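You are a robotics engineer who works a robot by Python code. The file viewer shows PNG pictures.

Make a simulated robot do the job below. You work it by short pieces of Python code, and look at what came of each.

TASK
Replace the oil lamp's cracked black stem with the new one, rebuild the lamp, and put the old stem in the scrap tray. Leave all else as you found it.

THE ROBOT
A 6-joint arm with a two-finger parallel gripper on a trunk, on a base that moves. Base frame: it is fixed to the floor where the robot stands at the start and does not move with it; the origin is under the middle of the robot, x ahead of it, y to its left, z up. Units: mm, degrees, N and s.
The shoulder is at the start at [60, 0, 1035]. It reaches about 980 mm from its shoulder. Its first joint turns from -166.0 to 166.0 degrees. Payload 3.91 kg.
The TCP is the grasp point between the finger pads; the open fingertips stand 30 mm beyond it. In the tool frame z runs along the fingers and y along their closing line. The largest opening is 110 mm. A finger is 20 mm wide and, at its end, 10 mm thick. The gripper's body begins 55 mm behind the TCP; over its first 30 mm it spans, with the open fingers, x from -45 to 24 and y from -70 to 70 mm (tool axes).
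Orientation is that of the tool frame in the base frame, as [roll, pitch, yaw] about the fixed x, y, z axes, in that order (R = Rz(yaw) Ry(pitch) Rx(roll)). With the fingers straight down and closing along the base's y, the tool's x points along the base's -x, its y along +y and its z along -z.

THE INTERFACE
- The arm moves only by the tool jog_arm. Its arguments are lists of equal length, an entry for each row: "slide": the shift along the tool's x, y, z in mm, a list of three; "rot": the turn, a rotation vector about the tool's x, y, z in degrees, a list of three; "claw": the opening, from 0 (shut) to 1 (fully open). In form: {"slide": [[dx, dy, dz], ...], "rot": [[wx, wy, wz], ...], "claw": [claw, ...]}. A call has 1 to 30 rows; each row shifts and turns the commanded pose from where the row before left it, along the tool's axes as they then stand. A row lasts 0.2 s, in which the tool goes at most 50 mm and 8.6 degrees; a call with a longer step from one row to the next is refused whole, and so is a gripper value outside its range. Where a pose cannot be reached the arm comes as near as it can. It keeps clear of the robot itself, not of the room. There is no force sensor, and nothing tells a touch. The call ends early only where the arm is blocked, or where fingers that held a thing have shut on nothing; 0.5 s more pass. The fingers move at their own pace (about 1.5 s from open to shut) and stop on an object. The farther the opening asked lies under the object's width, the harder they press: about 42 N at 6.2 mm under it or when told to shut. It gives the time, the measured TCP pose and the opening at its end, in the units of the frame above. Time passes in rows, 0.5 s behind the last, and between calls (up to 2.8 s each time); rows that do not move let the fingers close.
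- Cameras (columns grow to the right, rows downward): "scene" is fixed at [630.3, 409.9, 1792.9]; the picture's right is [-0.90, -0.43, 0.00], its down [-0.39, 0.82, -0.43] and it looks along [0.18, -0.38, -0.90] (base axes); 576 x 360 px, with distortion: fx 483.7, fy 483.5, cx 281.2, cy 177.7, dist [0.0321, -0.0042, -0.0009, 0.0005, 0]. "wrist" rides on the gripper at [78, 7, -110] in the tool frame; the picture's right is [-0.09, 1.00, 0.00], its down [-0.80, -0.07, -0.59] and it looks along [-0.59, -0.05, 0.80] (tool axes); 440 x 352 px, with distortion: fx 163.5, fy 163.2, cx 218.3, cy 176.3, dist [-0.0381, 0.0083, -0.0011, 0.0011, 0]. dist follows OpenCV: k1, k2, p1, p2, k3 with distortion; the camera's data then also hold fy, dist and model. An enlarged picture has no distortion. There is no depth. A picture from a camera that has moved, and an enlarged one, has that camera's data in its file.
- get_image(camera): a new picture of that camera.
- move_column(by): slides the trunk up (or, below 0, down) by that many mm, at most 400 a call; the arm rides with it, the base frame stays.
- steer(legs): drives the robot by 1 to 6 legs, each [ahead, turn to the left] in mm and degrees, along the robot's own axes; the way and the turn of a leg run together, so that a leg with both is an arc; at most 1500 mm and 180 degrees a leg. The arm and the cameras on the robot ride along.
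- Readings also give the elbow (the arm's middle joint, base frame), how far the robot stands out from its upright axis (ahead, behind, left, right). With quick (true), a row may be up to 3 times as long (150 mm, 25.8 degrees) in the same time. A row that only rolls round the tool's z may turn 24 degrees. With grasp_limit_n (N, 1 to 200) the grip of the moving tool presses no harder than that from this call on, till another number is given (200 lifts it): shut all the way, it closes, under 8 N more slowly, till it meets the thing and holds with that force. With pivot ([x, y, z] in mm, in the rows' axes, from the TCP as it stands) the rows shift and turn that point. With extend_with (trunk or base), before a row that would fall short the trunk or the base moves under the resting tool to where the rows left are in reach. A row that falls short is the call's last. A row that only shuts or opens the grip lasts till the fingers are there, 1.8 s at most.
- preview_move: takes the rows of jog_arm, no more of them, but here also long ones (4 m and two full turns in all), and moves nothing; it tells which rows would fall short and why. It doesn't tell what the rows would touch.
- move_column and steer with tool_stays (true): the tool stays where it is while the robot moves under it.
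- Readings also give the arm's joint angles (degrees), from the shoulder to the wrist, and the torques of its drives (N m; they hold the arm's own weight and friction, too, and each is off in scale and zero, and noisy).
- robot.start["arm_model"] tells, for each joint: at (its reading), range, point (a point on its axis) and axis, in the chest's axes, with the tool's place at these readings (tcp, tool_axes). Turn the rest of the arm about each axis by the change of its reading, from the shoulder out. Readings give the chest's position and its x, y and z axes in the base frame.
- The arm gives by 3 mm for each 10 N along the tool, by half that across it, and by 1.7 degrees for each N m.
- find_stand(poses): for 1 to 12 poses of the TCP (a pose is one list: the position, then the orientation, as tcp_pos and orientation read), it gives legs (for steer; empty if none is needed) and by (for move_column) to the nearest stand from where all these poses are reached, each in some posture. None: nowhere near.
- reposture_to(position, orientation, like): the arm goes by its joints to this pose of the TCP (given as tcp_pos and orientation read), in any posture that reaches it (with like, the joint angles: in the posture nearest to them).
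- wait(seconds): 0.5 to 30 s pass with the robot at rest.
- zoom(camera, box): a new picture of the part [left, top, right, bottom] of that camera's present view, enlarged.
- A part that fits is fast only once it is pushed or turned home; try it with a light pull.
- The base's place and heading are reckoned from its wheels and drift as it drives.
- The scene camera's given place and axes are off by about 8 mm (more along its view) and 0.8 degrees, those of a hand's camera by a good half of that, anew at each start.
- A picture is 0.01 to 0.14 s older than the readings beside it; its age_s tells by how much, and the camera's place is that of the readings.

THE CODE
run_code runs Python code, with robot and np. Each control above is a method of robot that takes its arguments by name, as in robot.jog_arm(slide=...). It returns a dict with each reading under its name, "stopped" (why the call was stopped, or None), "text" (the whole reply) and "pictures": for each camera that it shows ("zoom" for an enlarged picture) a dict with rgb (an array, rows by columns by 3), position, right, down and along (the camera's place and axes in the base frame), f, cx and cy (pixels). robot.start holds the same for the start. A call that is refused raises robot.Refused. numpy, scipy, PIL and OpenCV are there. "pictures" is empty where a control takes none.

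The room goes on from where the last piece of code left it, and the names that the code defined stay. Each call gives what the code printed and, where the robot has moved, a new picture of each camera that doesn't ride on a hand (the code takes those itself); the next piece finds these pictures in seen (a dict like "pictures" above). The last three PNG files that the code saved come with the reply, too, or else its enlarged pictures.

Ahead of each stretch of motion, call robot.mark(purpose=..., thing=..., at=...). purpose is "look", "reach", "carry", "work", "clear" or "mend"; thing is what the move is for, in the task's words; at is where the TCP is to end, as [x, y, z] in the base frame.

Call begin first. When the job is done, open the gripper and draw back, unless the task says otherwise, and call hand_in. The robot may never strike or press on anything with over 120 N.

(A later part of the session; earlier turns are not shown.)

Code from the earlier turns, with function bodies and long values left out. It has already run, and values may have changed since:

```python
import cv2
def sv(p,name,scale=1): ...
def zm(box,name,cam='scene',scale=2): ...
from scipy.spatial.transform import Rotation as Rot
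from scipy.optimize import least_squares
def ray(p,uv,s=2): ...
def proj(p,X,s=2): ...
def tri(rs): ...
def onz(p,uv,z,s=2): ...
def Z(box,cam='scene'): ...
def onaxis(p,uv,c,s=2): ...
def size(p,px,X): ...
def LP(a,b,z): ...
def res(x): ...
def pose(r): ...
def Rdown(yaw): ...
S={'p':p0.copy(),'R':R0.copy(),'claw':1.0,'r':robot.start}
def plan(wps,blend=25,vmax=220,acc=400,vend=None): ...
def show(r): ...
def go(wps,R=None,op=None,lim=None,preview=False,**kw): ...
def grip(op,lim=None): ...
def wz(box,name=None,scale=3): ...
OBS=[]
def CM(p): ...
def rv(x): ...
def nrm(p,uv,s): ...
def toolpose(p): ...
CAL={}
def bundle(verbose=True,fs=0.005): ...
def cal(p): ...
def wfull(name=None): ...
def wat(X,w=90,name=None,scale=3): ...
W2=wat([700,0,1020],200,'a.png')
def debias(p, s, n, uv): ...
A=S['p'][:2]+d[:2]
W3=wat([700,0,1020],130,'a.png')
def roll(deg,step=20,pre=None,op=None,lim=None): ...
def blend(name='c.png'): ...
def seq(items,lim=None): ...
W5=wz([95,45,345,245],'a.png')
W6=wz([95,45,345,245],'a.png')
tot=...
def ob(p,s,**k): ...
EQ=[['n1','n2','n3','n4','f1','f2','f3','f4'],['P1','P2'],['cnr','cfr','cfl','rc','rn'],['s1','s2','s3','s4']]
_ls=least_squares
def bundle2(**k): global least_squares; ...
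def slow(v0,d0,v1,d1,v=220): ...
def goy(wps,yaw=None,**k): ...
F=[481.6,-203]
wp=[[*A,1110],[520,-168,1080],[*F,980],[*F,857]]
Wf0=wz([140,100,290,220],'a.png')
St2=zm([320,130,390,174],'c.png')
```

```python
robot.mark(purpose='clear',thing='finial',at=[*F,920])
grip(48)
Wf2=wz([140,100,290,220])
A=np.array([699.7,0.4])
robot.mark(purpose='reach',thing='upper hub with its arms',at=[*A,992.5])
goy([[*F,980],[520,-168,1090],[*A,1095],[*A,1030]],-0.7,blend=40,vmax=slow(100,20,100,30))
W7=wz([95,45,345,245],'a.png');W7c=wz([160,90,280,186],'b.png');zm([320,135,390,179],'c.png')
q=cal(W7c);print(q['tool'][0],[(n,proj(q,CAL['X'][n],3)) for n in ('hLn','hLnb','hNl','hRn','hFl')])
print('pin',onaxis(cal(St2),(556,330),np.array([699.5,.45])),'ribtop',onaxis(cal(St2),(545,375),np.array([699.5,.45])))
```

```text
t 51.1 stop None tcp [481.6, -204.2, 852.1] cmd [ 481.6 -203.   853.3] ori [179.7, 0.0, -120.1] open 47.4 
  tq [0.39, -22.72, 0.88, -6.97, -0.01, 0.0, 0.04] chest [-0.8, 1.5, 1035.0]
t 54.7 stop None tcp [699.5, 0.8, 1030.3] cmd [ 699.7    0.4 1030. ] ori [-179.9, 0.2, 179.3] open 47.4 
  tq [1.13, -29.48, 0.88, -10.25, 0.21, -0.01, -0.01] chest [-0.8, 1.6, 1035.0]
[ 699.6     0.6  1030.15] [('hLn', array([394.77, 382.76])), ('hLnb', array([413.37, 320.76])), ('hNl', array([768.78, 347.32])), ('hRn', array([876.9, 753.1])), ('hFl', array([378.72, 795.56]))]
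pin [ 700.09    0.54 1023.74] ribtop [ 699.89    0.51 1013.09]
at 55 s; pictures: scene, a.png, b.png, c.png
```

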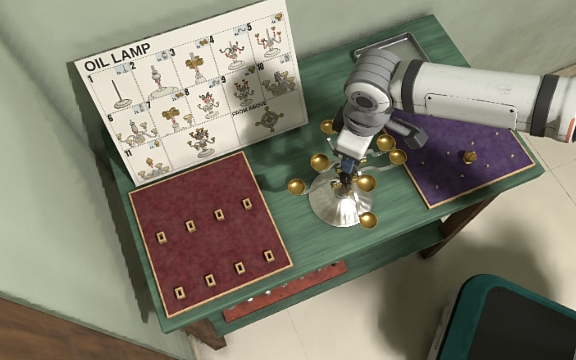

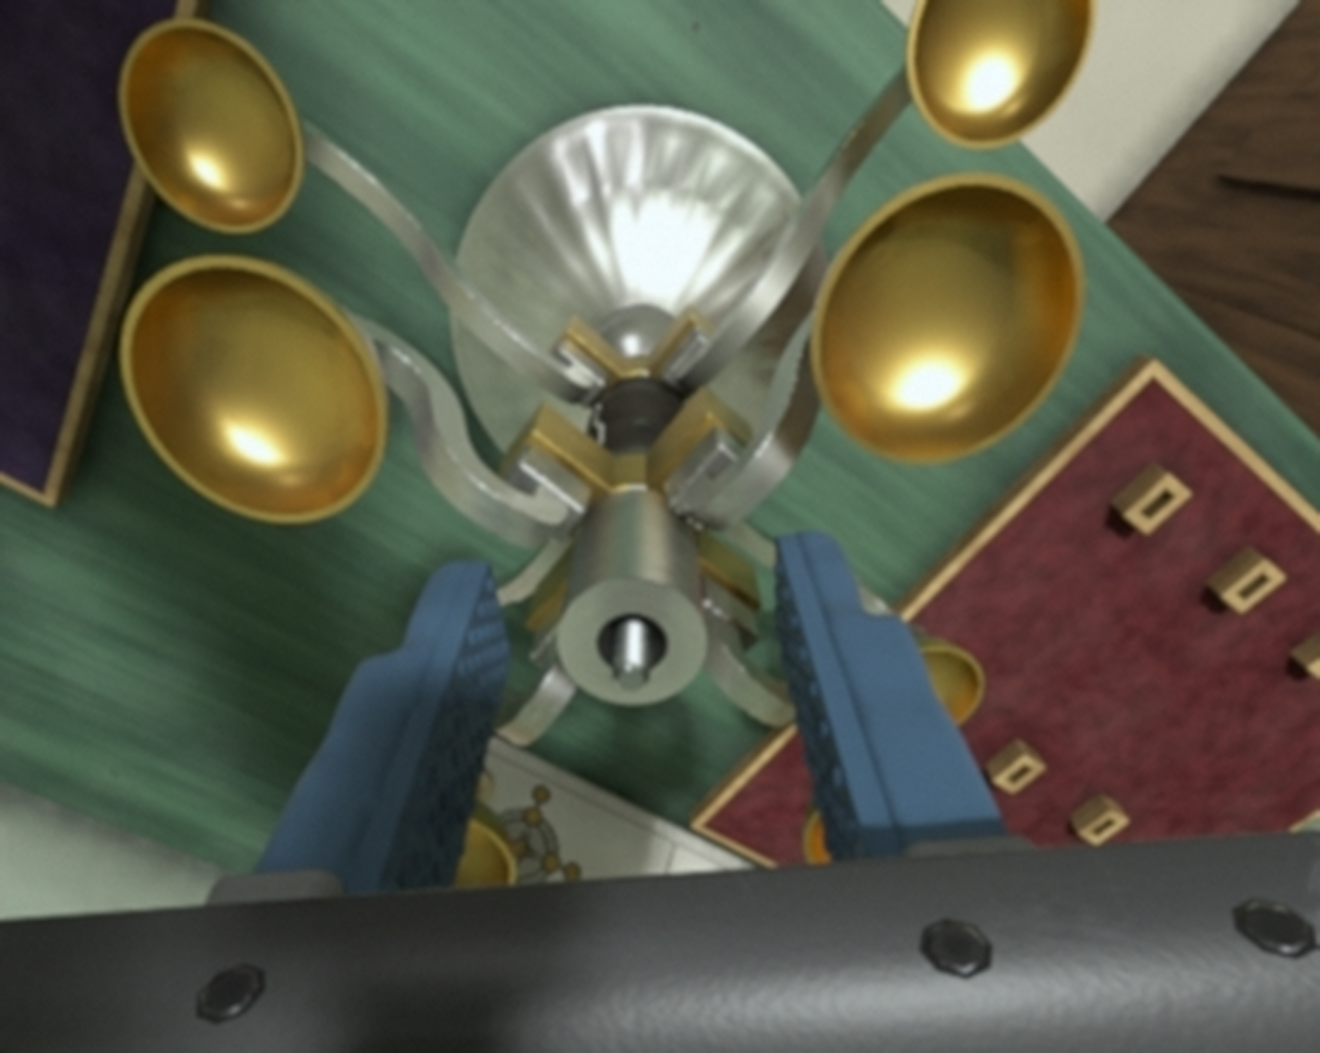

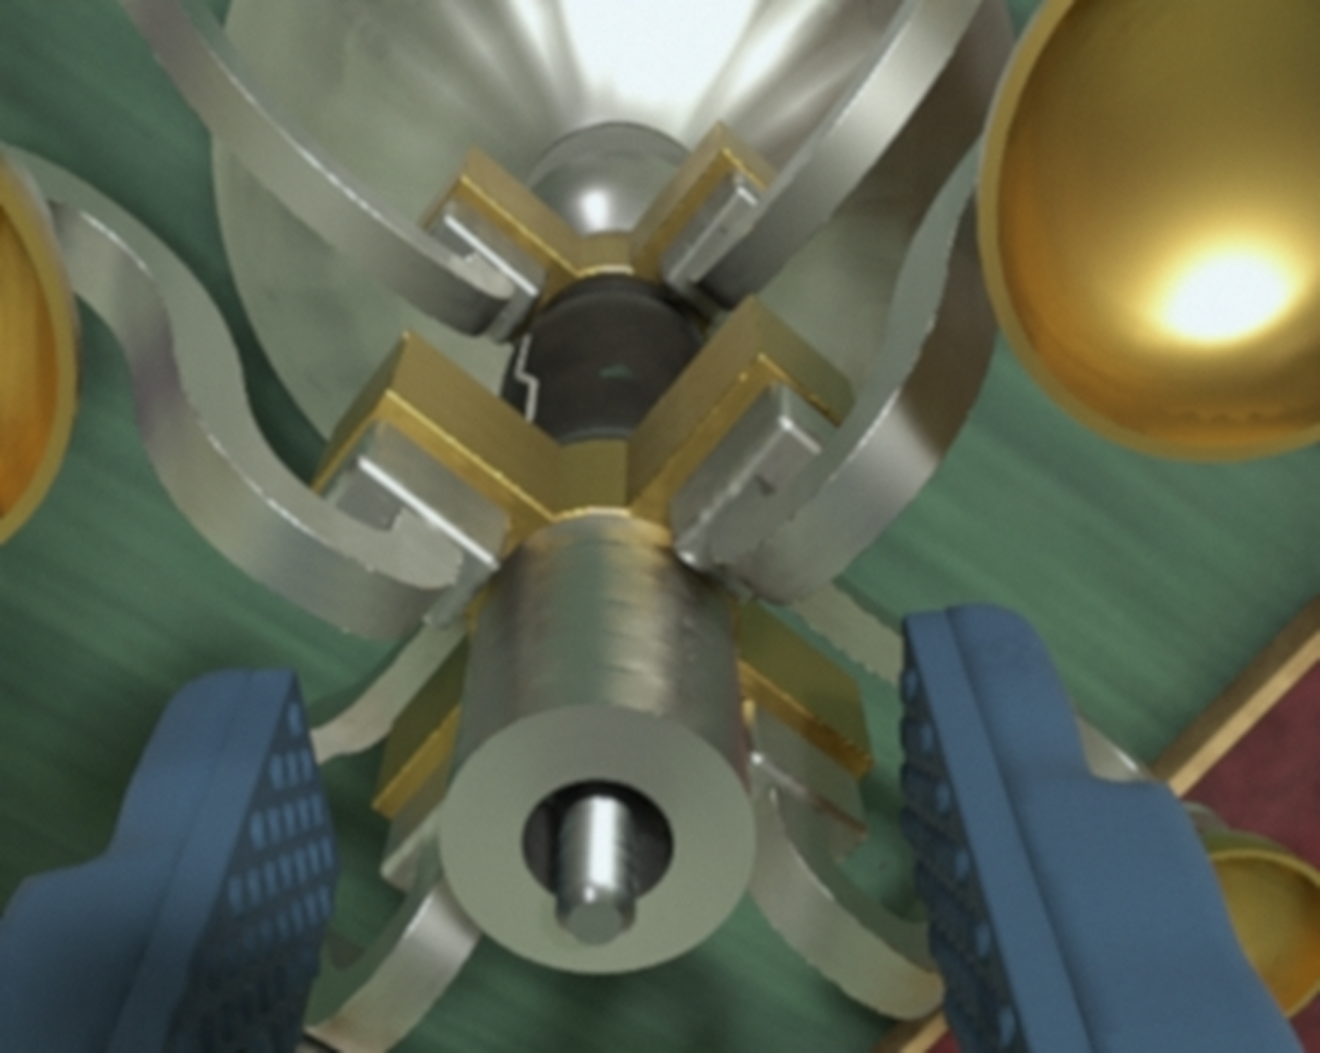

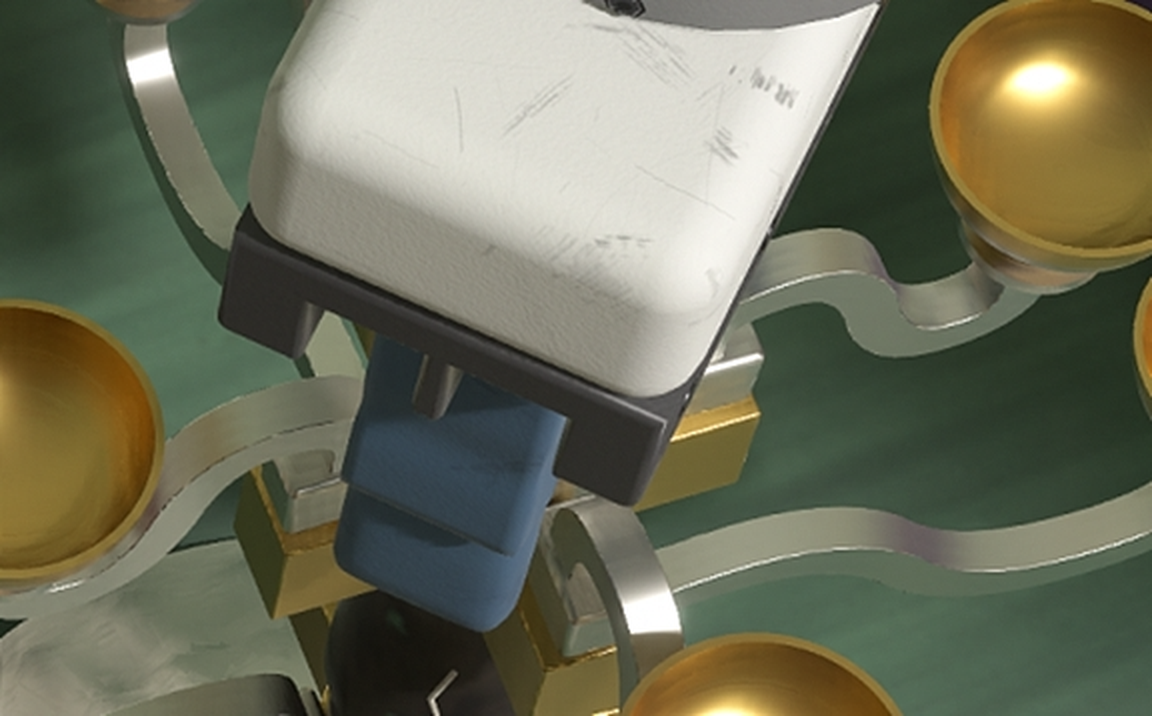

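```python
ob(W7c,3,hLn=(389,391),hLnb=(408,330),hNl=(762,355),hRn=(873,766),hFl=(373,805),pin=(595,922),rib=(598,843),lLn=(464,177),lNl=(724,148))
ob(W7,3,uL=(254.5,388),uN=(947,318),cupL=(211,125),cfl=(54,508),rn=(1153,358),s1=(1161,501))
ob(St2,2,pin=(556,330),rib=(545.5,375))
ob(Wf0,3,f3=(368,123),n3=(1000,181))
ob(W2,3,lLn=(597,288),lNl=(722,274))
bundle2(verbose=False);X=CAL['X']
pt,Rt=cal(W7c)['tool'];print(pt,np.degrees(Rot.from_matrix(Rt@S['R'].T).as_rotvec()))
for n in('pin','rib','tip','hLn','hLnb','hNl','hRn','hFl','lLn','lNl','new'):print(n,X[n],Rt.T@(X[n]-pt))
hc=(X['hLn']+X['hNl'])/2;d=np.r_[X['pin'][0]*.5+(hc[0]+24.9)*.5,X['pin'][1]*.5+(hc[1]-.3)*.5]-pt[:2];print(d)
assert np.abs(d).max()<1.2
A=A+d
robot.mark(purpose='reach',thing='upper hub with its arms',at=[*A,992.5])
go([[*A,992.5]],vmax=70)
W8=wz([145,105,295,225],'a.png')
grip(0,25)
W9=wz([145,105,295,225],'b.png');blend()
```

```text
cost 45.08929437518048 170 
wrist [-5.68  2.55 11.02  0.87 -0.15  0.5 ] [0.28 0.16 0.51 0.1  0.09 0.06] 
scene [ 4.88  5.81 -0.38 -0.84 -0.53 -0.62] 
k% [ 0.22 -0.14] hw,g [-0.25  1.1 ] pp [-2.99 -0.82 -0.38 -0.97]
0.0 [-0.04 -0.08  0.25  0.    0.03  0.05]
2.4 [-0.17 -0.34 -0.12  0.01  0.01 -0.17]
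4.0 [-0.08 -0.2   0.21 -0.01 -0.    0.1 ]
5.2 [ 0.47  0.13  0.46 -0.01 -0.01  0.04]
11.3 [-0.15 -0.06 -0.33 -0.03  0.01  0.  ]
24.0 [ 0.34 -0.08 -0.03 -0.02  0.03 -0.01]
49.8 [ 0.03  0.22  0.06 -0.   -0.    0.01]
54.7 [-0.38  0.39 -0.52 -0.   -0.02  0.03]
big []
fin [ 0.13 -0.48 -0.39  1.18 -0.5   0.34 -0.44 -0.7  -0.58  0.15 -0.39  0.19  0.74  0.71 -0.05 -0.35  0.02  0.87]
[ 699.22    0.99 1029.63] [-0.05 -0.12 -0.03]
pin [ 700.27    0.11 1023.54] [-1.05 -0.86  6.09]
rib [ 700.01    0.2  1013.19] [-0.77 -0.77 16.44]
tip [ 699.53    0.32 1055.71] [ -0.37  -0.68 -26.08]
hLn [674.59 -15.47 977.9 ] [ 24.53 -16.74  51.69]
hLnb [674.71 -15.76 959.63] [ 24.44 -17.    69.96]
hNl [674.98  16.76 978.06] [24.55 15.5  51.5 ]
hRn [716.76  24.98 976.56] [-17.12  24.26  53.09]
hFl [715.71 -25.07 977.26] [-16.72 -25.81  52.43]
lLn [680.68 -18.55 869.05] [ 18.63 -19.65 160.56]
lNl [682.04  17.71 863.44] [ 17.75  16.62 166.15]
new [ 595.83 -348.33  874.06] [  99.24 -350.5   155.63]
[ 0.76 -0.76]
t 55.9 stop None tcp [700.9, -0.3, 992.4] cmd [700.46  -0.36 992.5 ] ori [180.0, 0.2, 179.4] open 47.4 
  tq [0.37, -30.11, 0.82, -9.9, 0.05, -0.02, 0.07] chest [-0.7, 1.5, 1035.0]
t 57.5 stop None tcp [700.8, 0.1, 992.2] cmd [700.46  -0.36 992.5 ] ori [-179.9, 0.0, 179.5] open 37.9 
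  tq [0.46, -32.63, 1.11, -12.92, 0.0, -0.06, 0.04] chest [-0.6, 1.5, 1035.0]
at 58 s; pictures: scene, a.png, b.png, c.png
```

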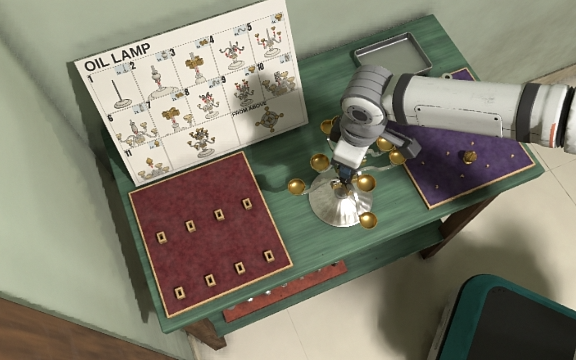

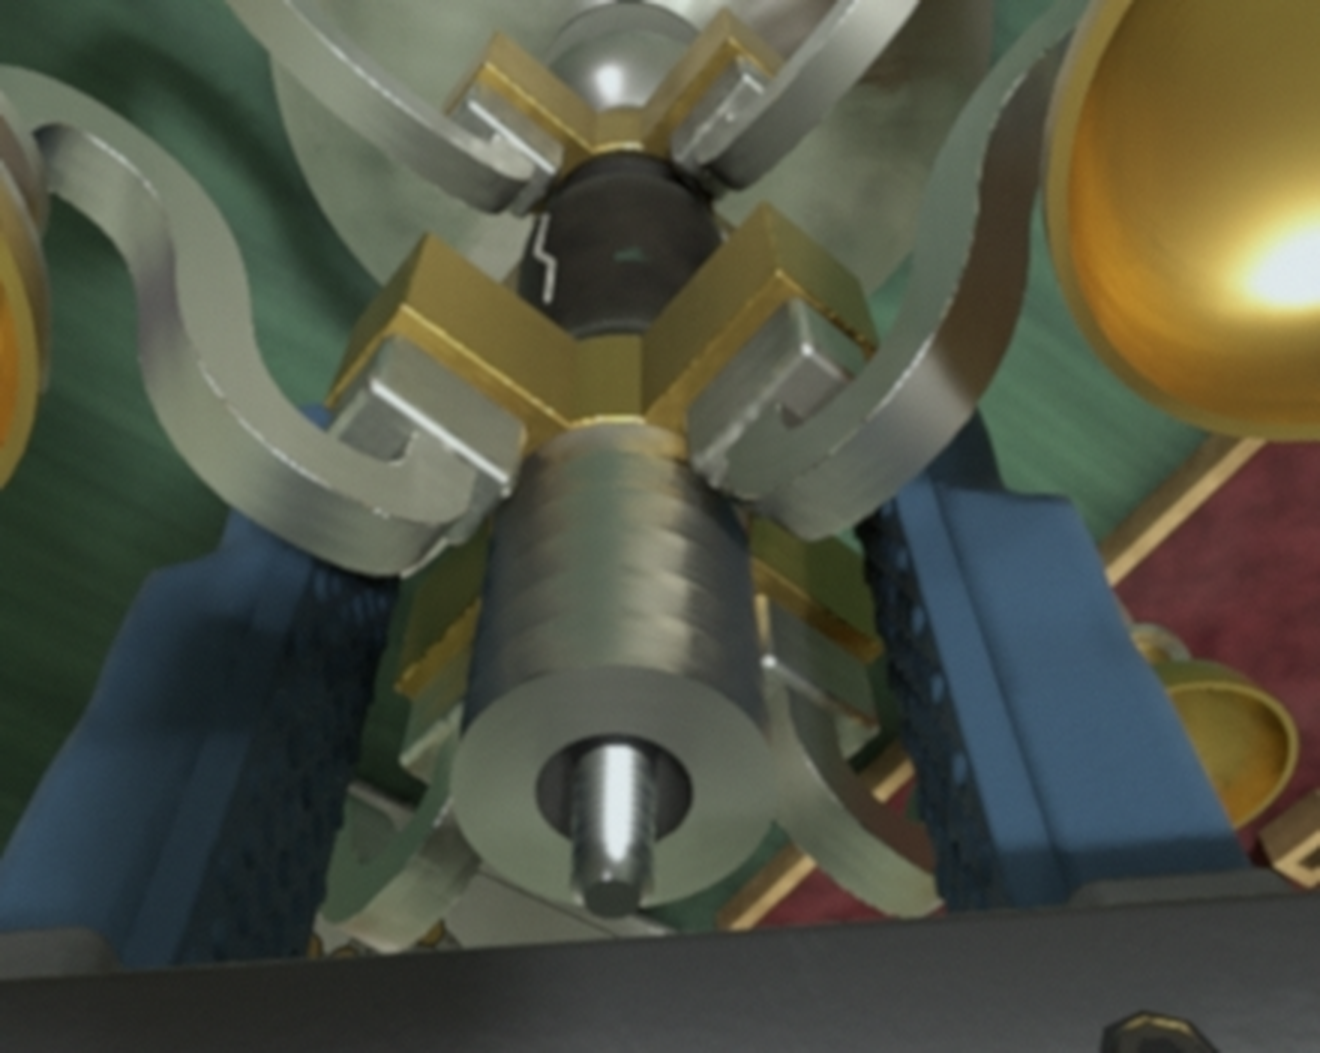

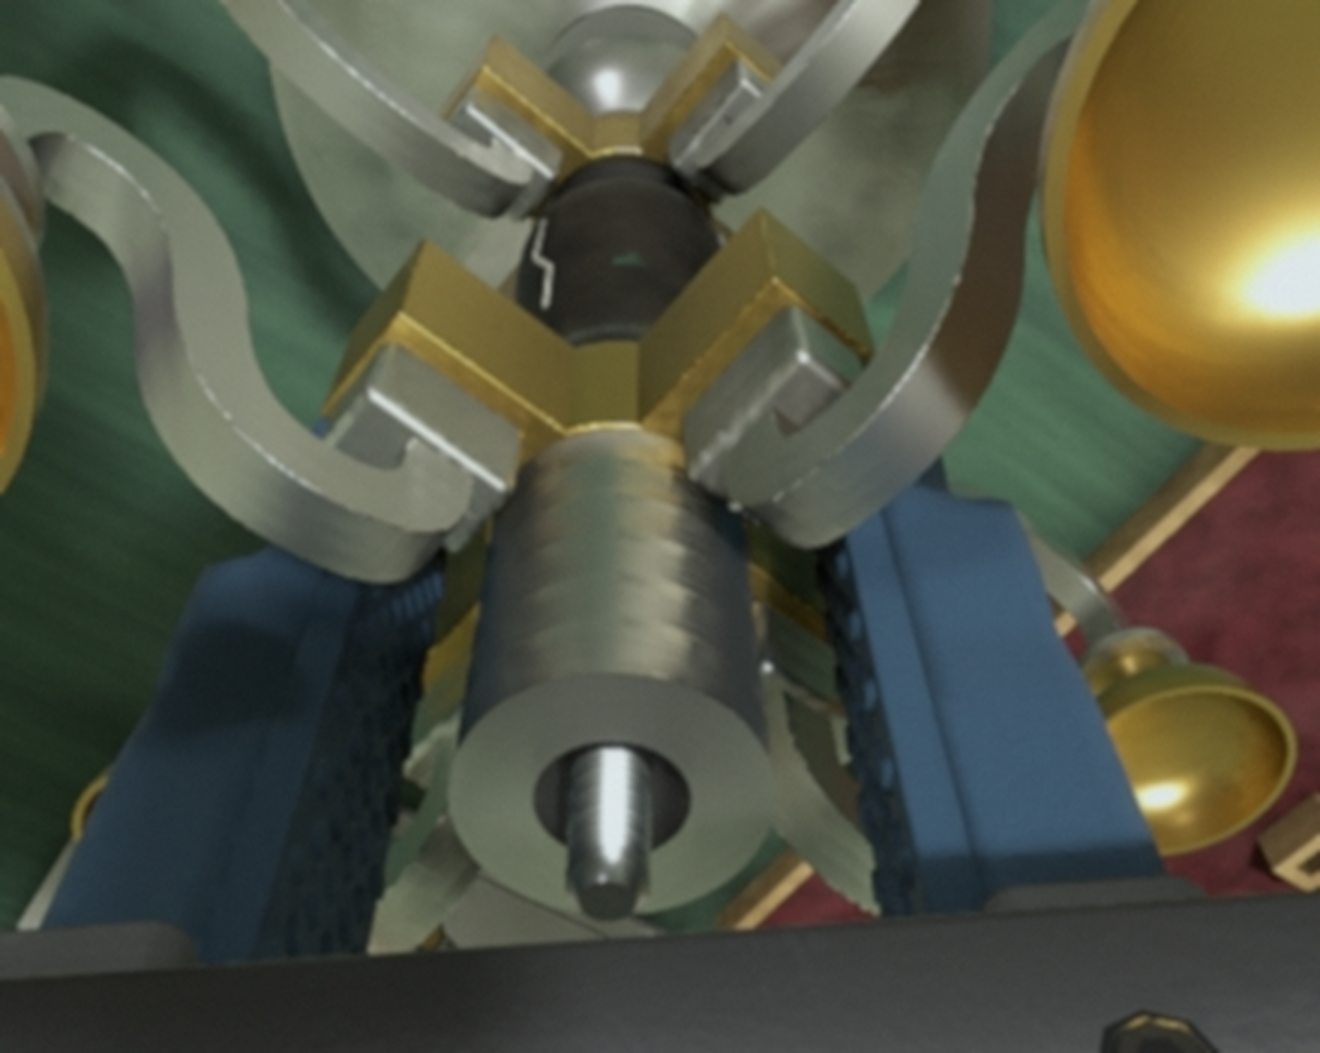

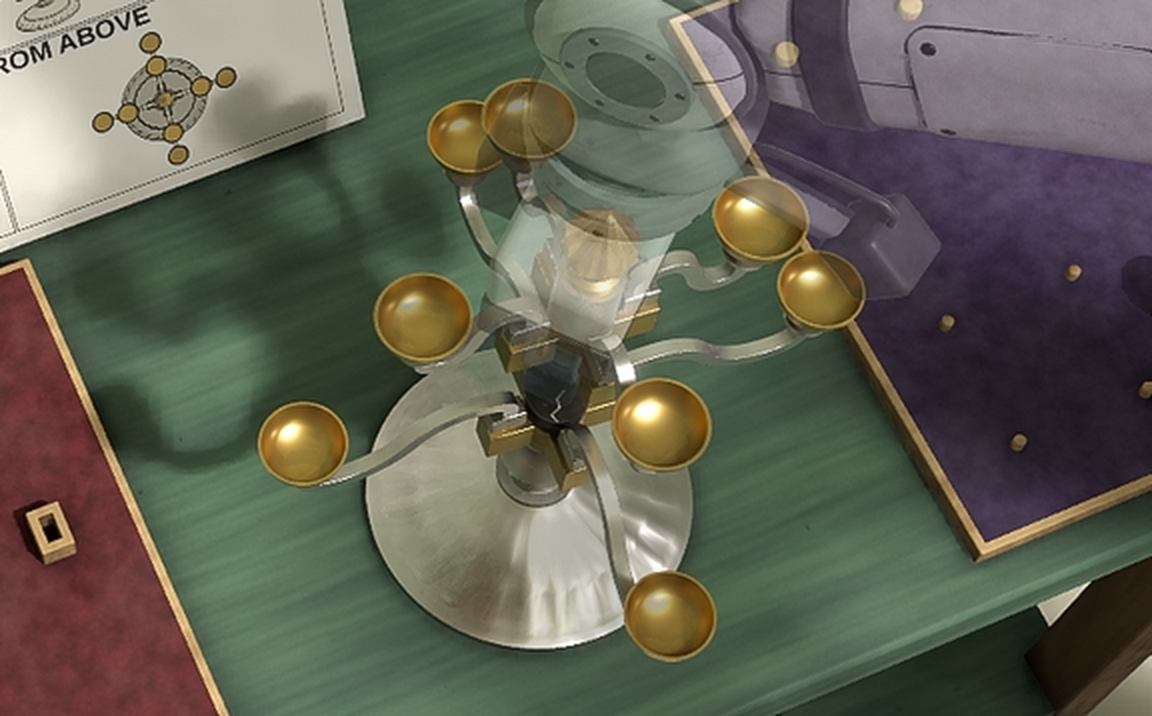

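```python
robot.mark(purpose='carry',thing='upper hub with its arms',at=[*A,1075])
go([[*A,1001]],vmax=25)
wz([145,105,295,225],'a.png')
lag=S['p'][2]-S['r']['tcp_pos'][2];print('lag',lag)
if lag<3.5:
    go([[*A,1075]],vmax=50)
    W10=wz([145,75,295,195],'b.png')
blend()
```

```text
t 58.2 stop None tcp [700.7, -0.9, 998.3] cmd [ 700.46   -0.36 1001.  ] ori [-179.8, 0.0, 179.5] open 37.9 
  tq [0.67, -35.57, 0.78, -14.77, 0.08, -0.32, 0.0] chest [-0.5, 1.5, 1035.0]
lag 2.7000000000000455
t 60.3 stop None tcp [701.6, 1.1, 1076.3] cmd [ 700.46   -0.36 1075.  ] ori [-179.9, 0.1, 179.5] open 37.9 
  tq [0.76, -33.49, 1.05, -13.41, 0.07, -0.01, -0.01] chest [-0.2, 1.5, 1035.0]
at 60 s; pictures: scene, a.png, b.png, c.png
```

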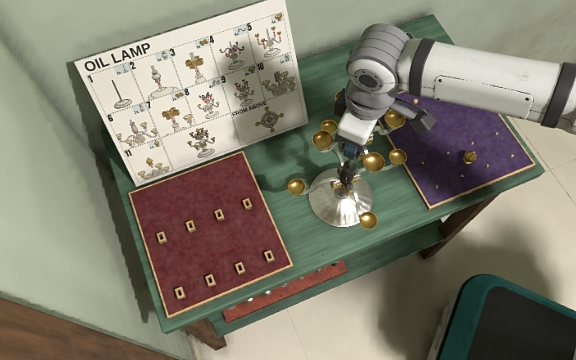

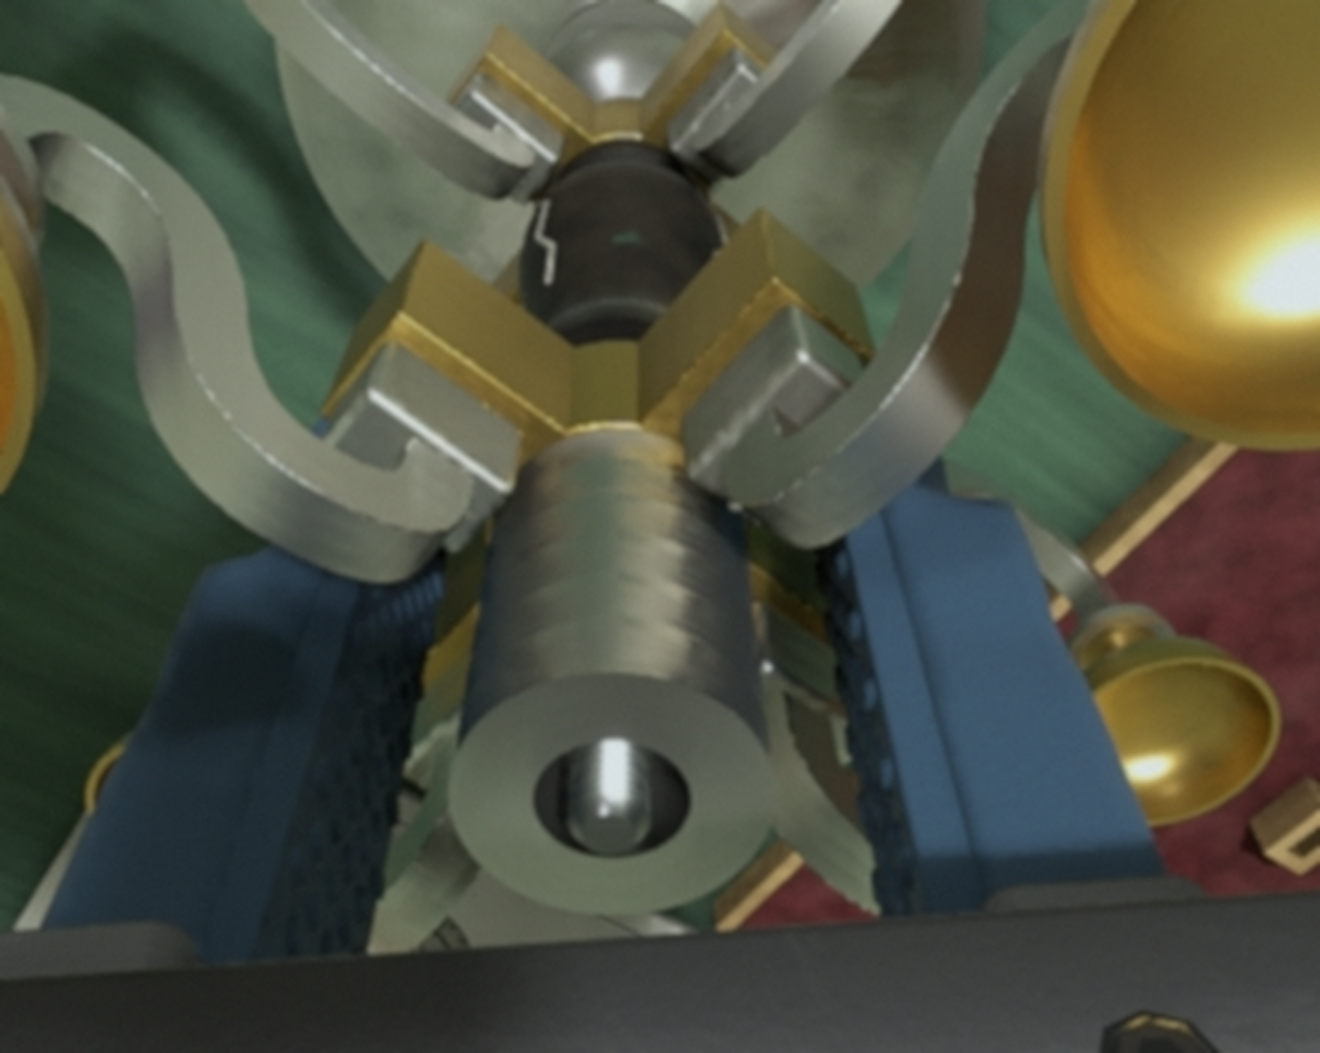

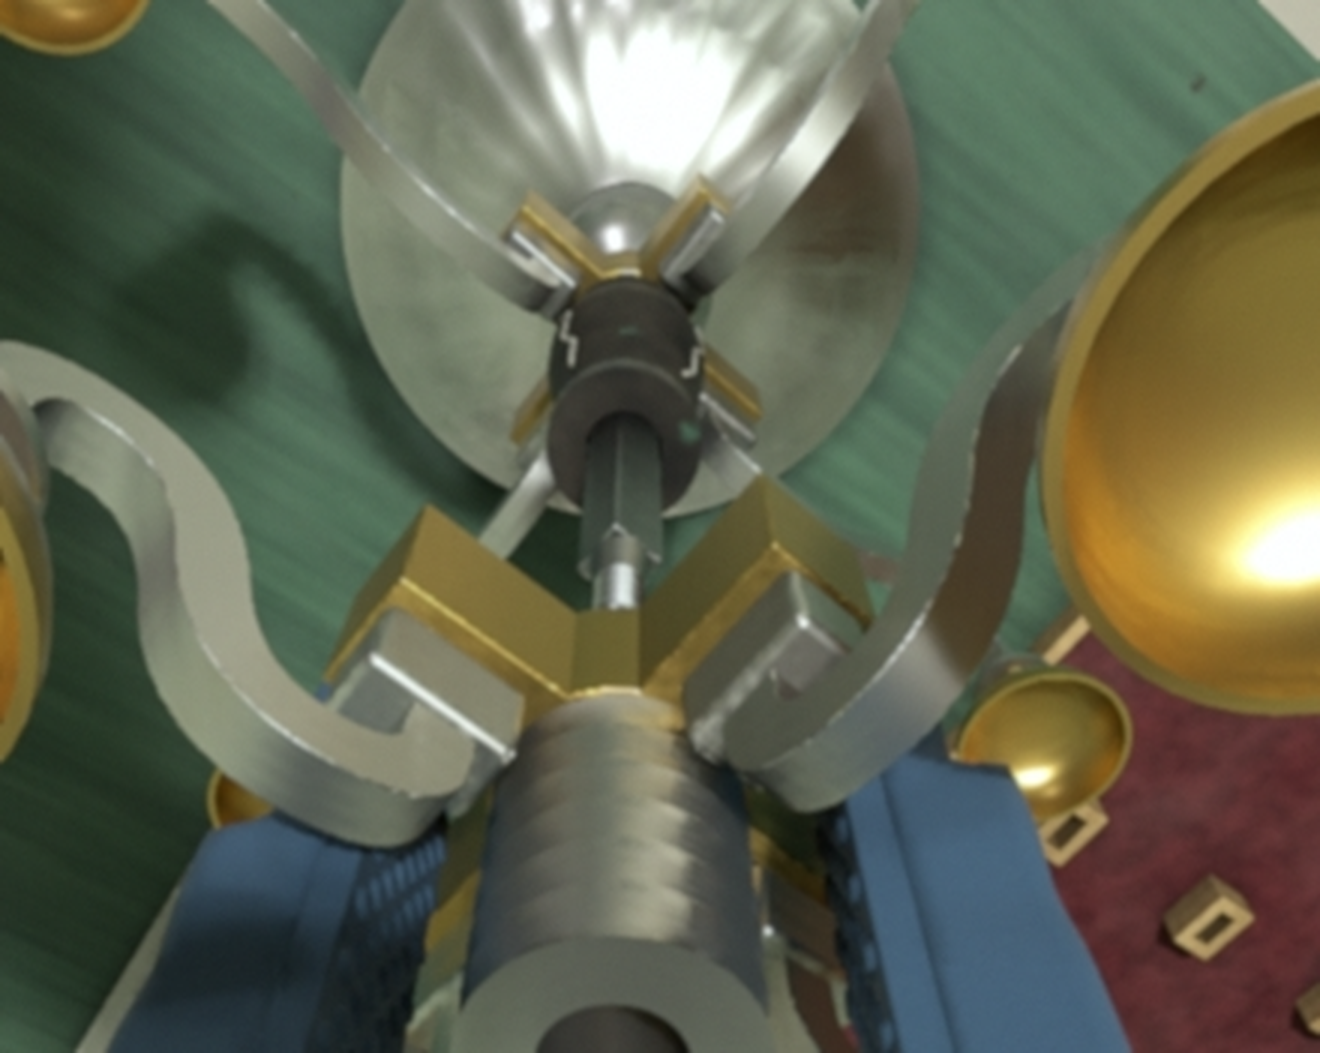

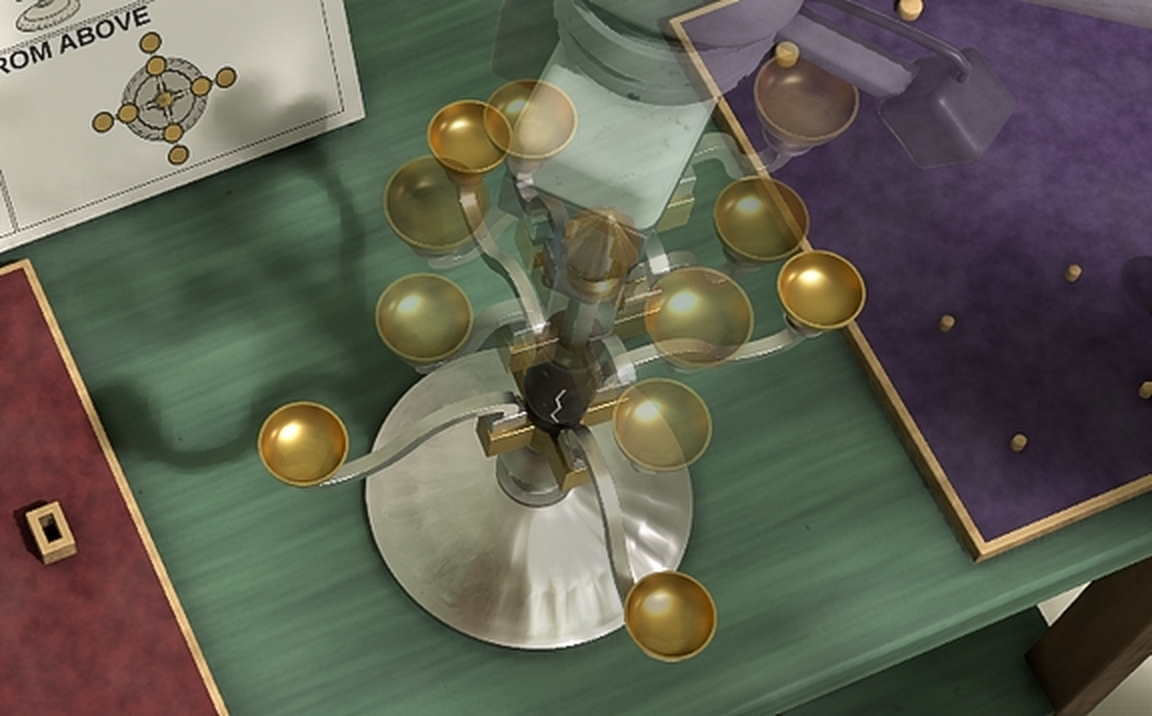

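```python
S10=Z([320,125,390,169])
H=[596,-232.5]
robot.mark(purpose='carry',thing='upper hub with its arms',at=[*H,845])
go([[*H,1075],[*H,848]],blend=70,vmax=slow(60,5,45,12,180),acc=300)
wz([95,45,345,245],'a.png')
go([[*H,843.8]],vmax=10)
wz([145,105,295,225],'b.png');zm([380,65,500,140],'c.png');
```

```text
t 64.1 stop None tcp [597.3, -231.0, 848.4] cmd [ 596.  -232.5  848. ] ori [-179.8, 0.1, 179.5] open 37.9 
  tq [0.22, -32.91, 0.86, -10.88, 0.06, 0.14, 0.09] chest [-0.4, 1.3, 1035.0]
t 65.1 stop None tcp [597.6, -232.7, 845.5] cmd [ 596.  -232.5  843.8] ori [-179.9, 0.1, 179.5] open 37.9 
  tq [0.88, -33.5, 1.01, -10.34, 0.16, 0.09, -0.01] chest [-0.4, 1.3, 1035.0]
at 65 s; pictures: scene, a.png, b.png, c.png
```

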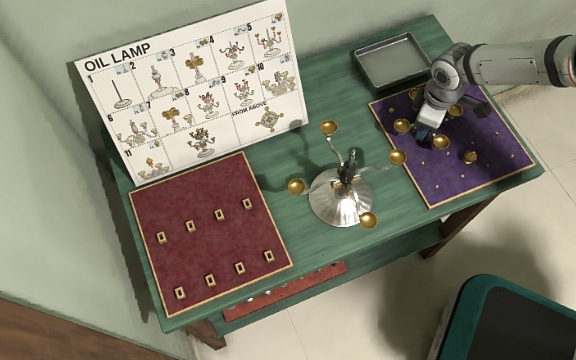

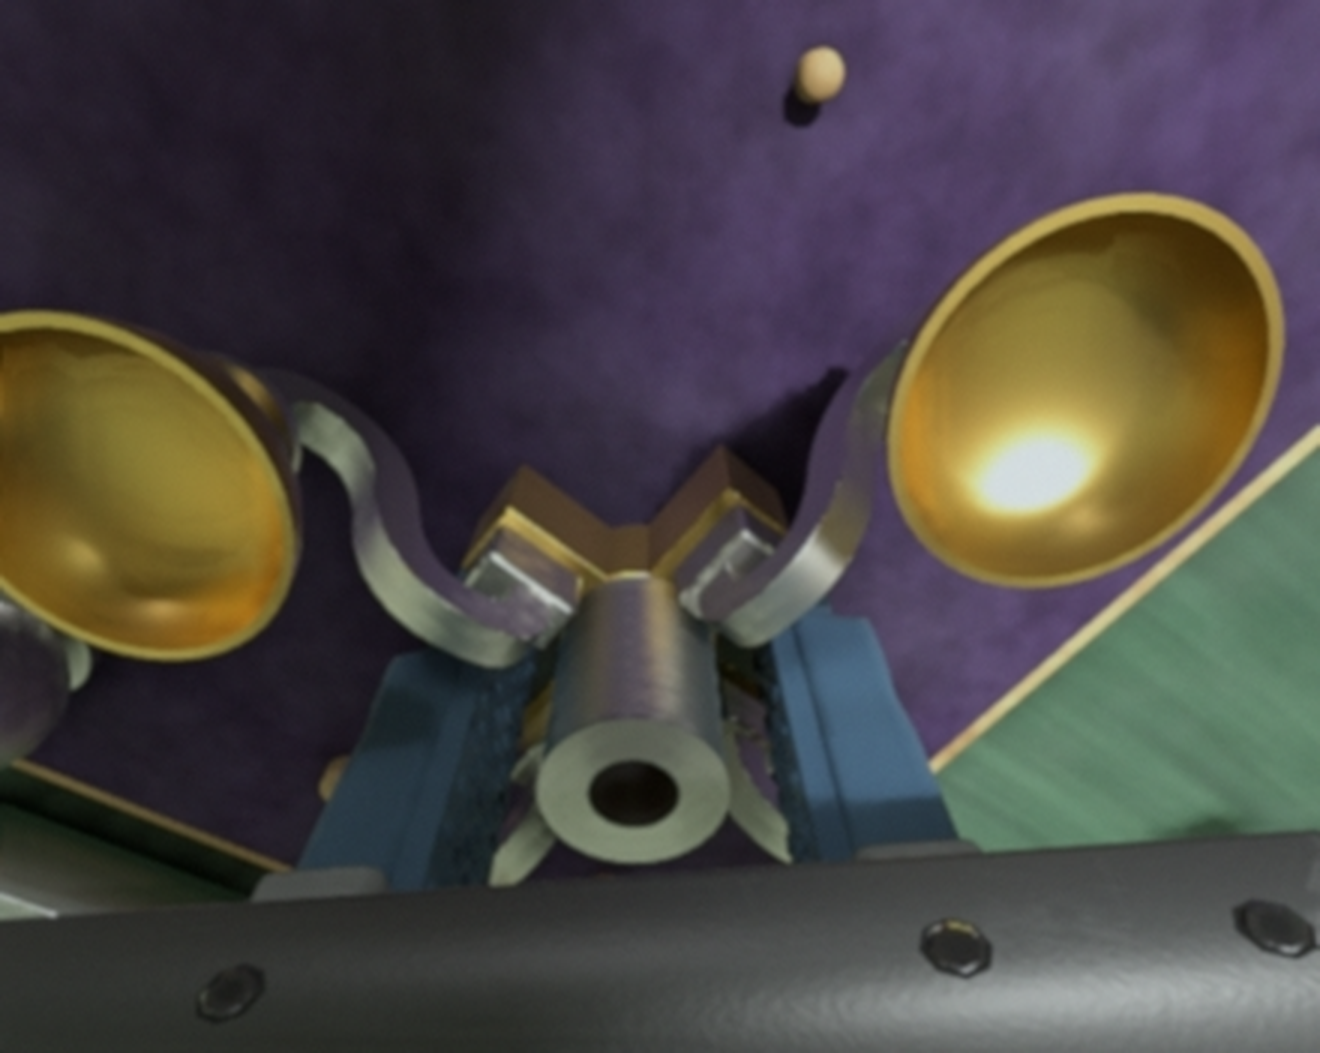

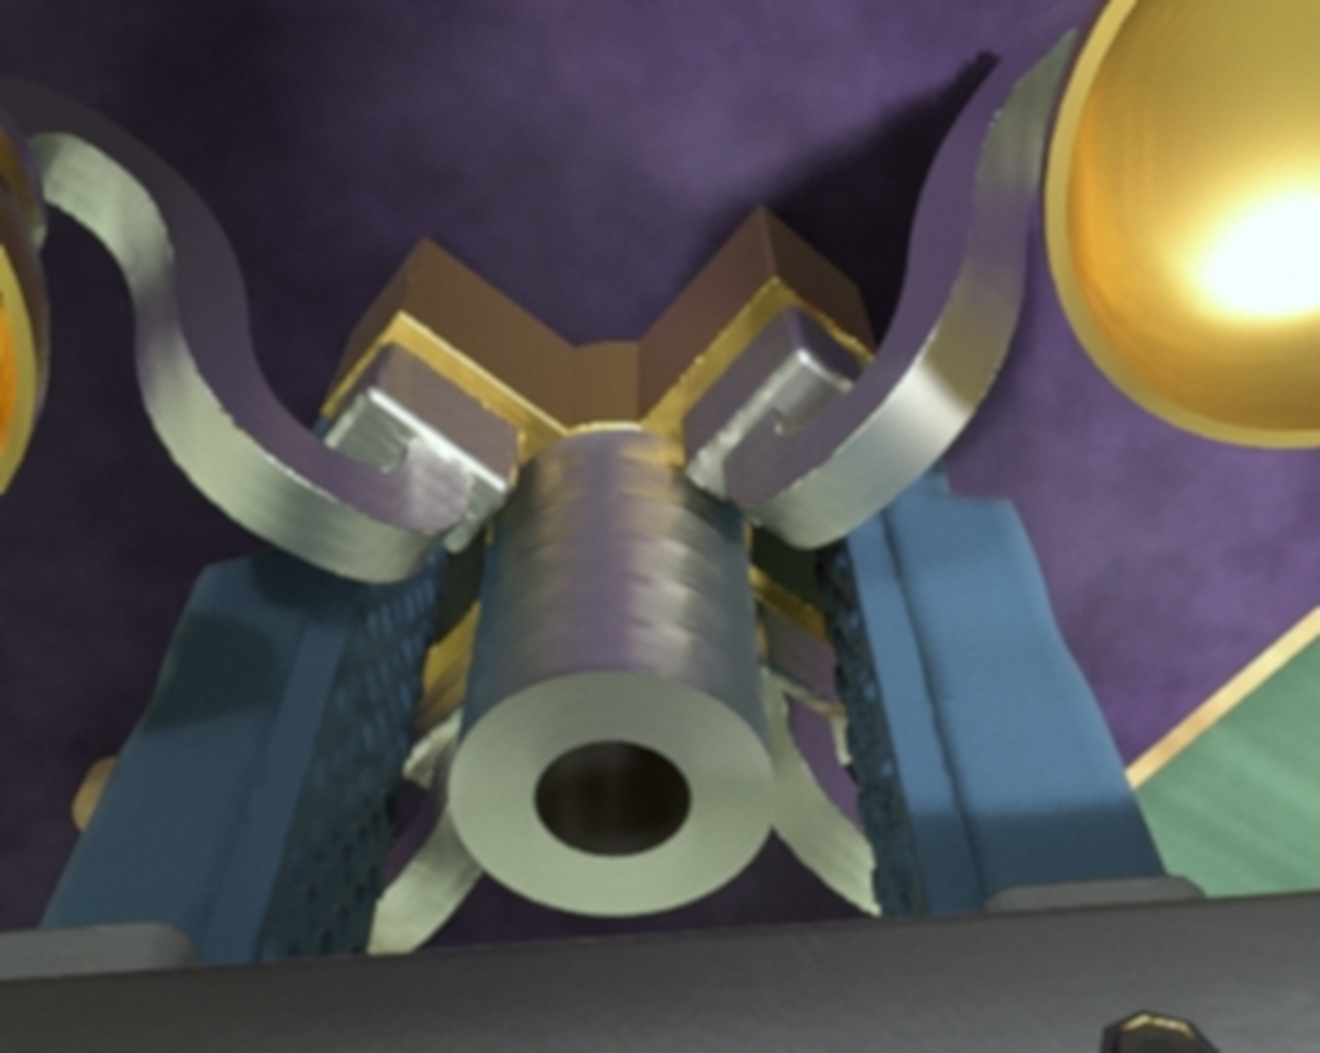

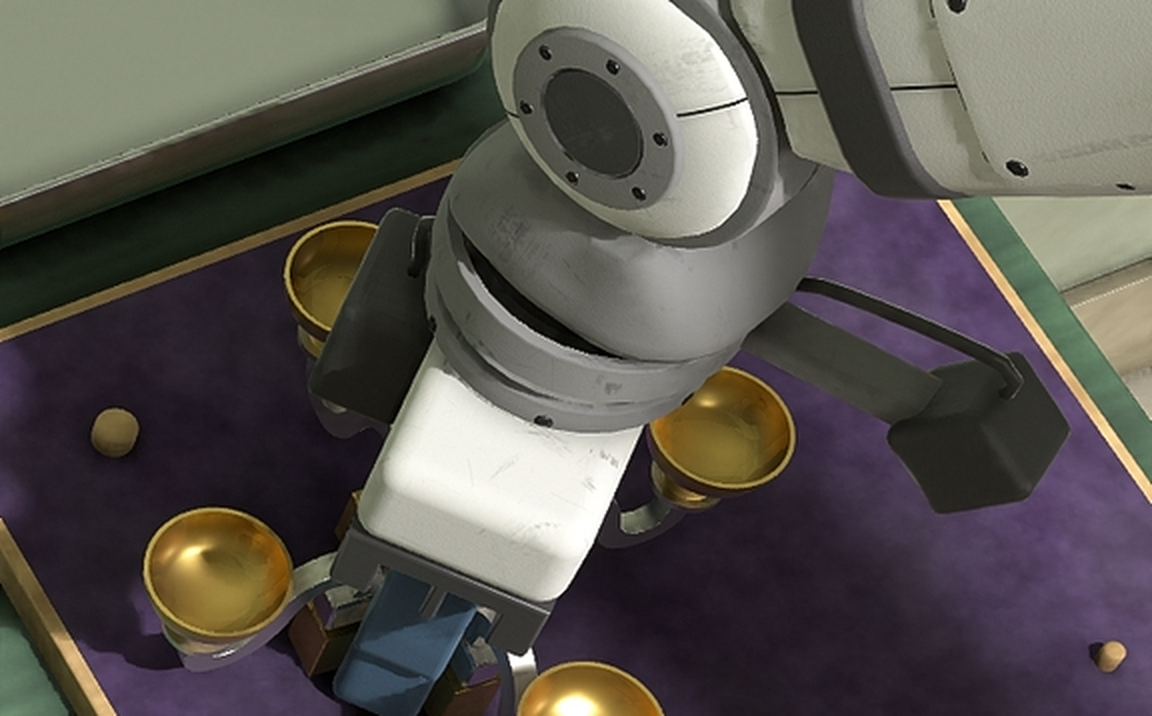

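```python
wa=wz([220,40,290,96])
go([[*H,842.8]],vmax=10)
wb=wz([220,40,290,96])
g=lambda w:cv2.cvtColor(w['rgb'],cv2.COLOR_RGB2GRAY).astype(np.float32)
print(cv2.phaseCorrelate(g(wa),g(wb)),wa['f'])
Sb=zm([315,140,385,200],'a.png')
```

```text
t 66.0 stop None tcp [597.5, -233.0, 845.5] cmd [ 596.  -232.5  842.8] ori [-179.9, 0.1, 179.5] open 37.9 
  tq [-0.17, -30.44, 0.86, -7.83, 0.24, 0.27, 0.0] chest [-0.5, 1.4, 1035.1]
((0.6743305267796984, -0.5354098056465091), 0.48969836067859035) 973.3
at 66 s; pictures: scene, a.png
```

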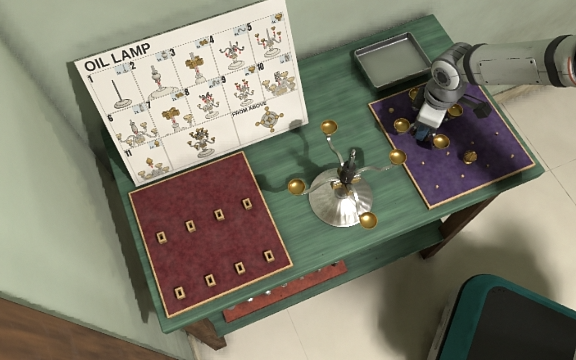

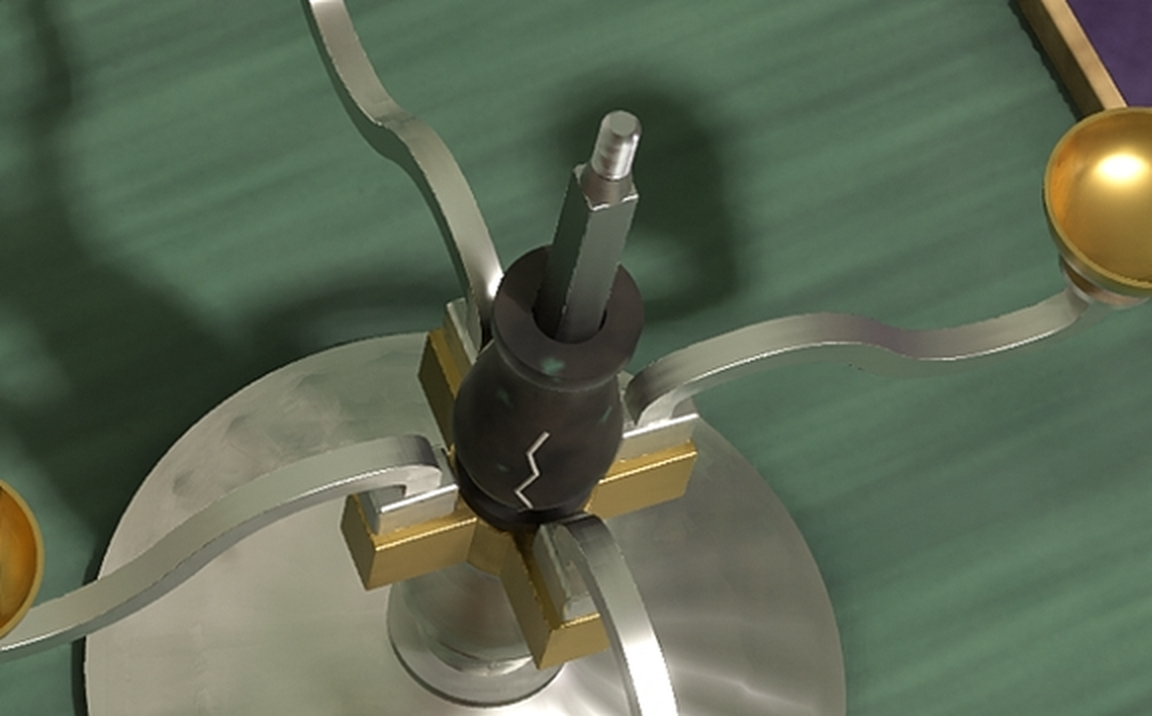

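```python
print('black top',onaxis(cal(Sb),(570,311),np.array([700,.2])))
robot.mark(purpose='clear',thing='upper hub with its arms',at=[*H,930])
grip(48)
WH=wz([145,105,295,225],'a.png')
robot.mark(purpose='reach',thing='cracked black stem',at=[*A,979.5])
go([[*H,960],[*H,1075],[*A,1085],[*A,979.5]],op=48,blend=45,vmax=slow(90,45,90,25))
W11=wz([145,105,295,225],'b.png');SH=zm([385,65,485,160],'c.png')
```

```text
black top [699.78   0.17 958.93]
t 66.8 stop None tcp [597.7, -233.0, 843.3] cmd [ 596.  -232.5  842.8] ori [-179.9, 0.1, 179.5] open 48.0 
  tq [0.44, -29.1, 0.94, -7.7, 0.09, -0.02, 0.04] chest [-0.8, 1.5, 1035.0]
t 70.7 stop None tcp [700.5, -0.8, 978.7] cmd [700.46  -0.36 979.5 ] ori [-179.9, 0.1, 179.5] open 48.0 
  tq [0.63, -29.82, 0.95, -10.15, 0.09, 0.03, -0.01] chest [-0.9, 1.5, 1035.0]
at 71 s; pictures: scene, a.png, b.png, c.png
```

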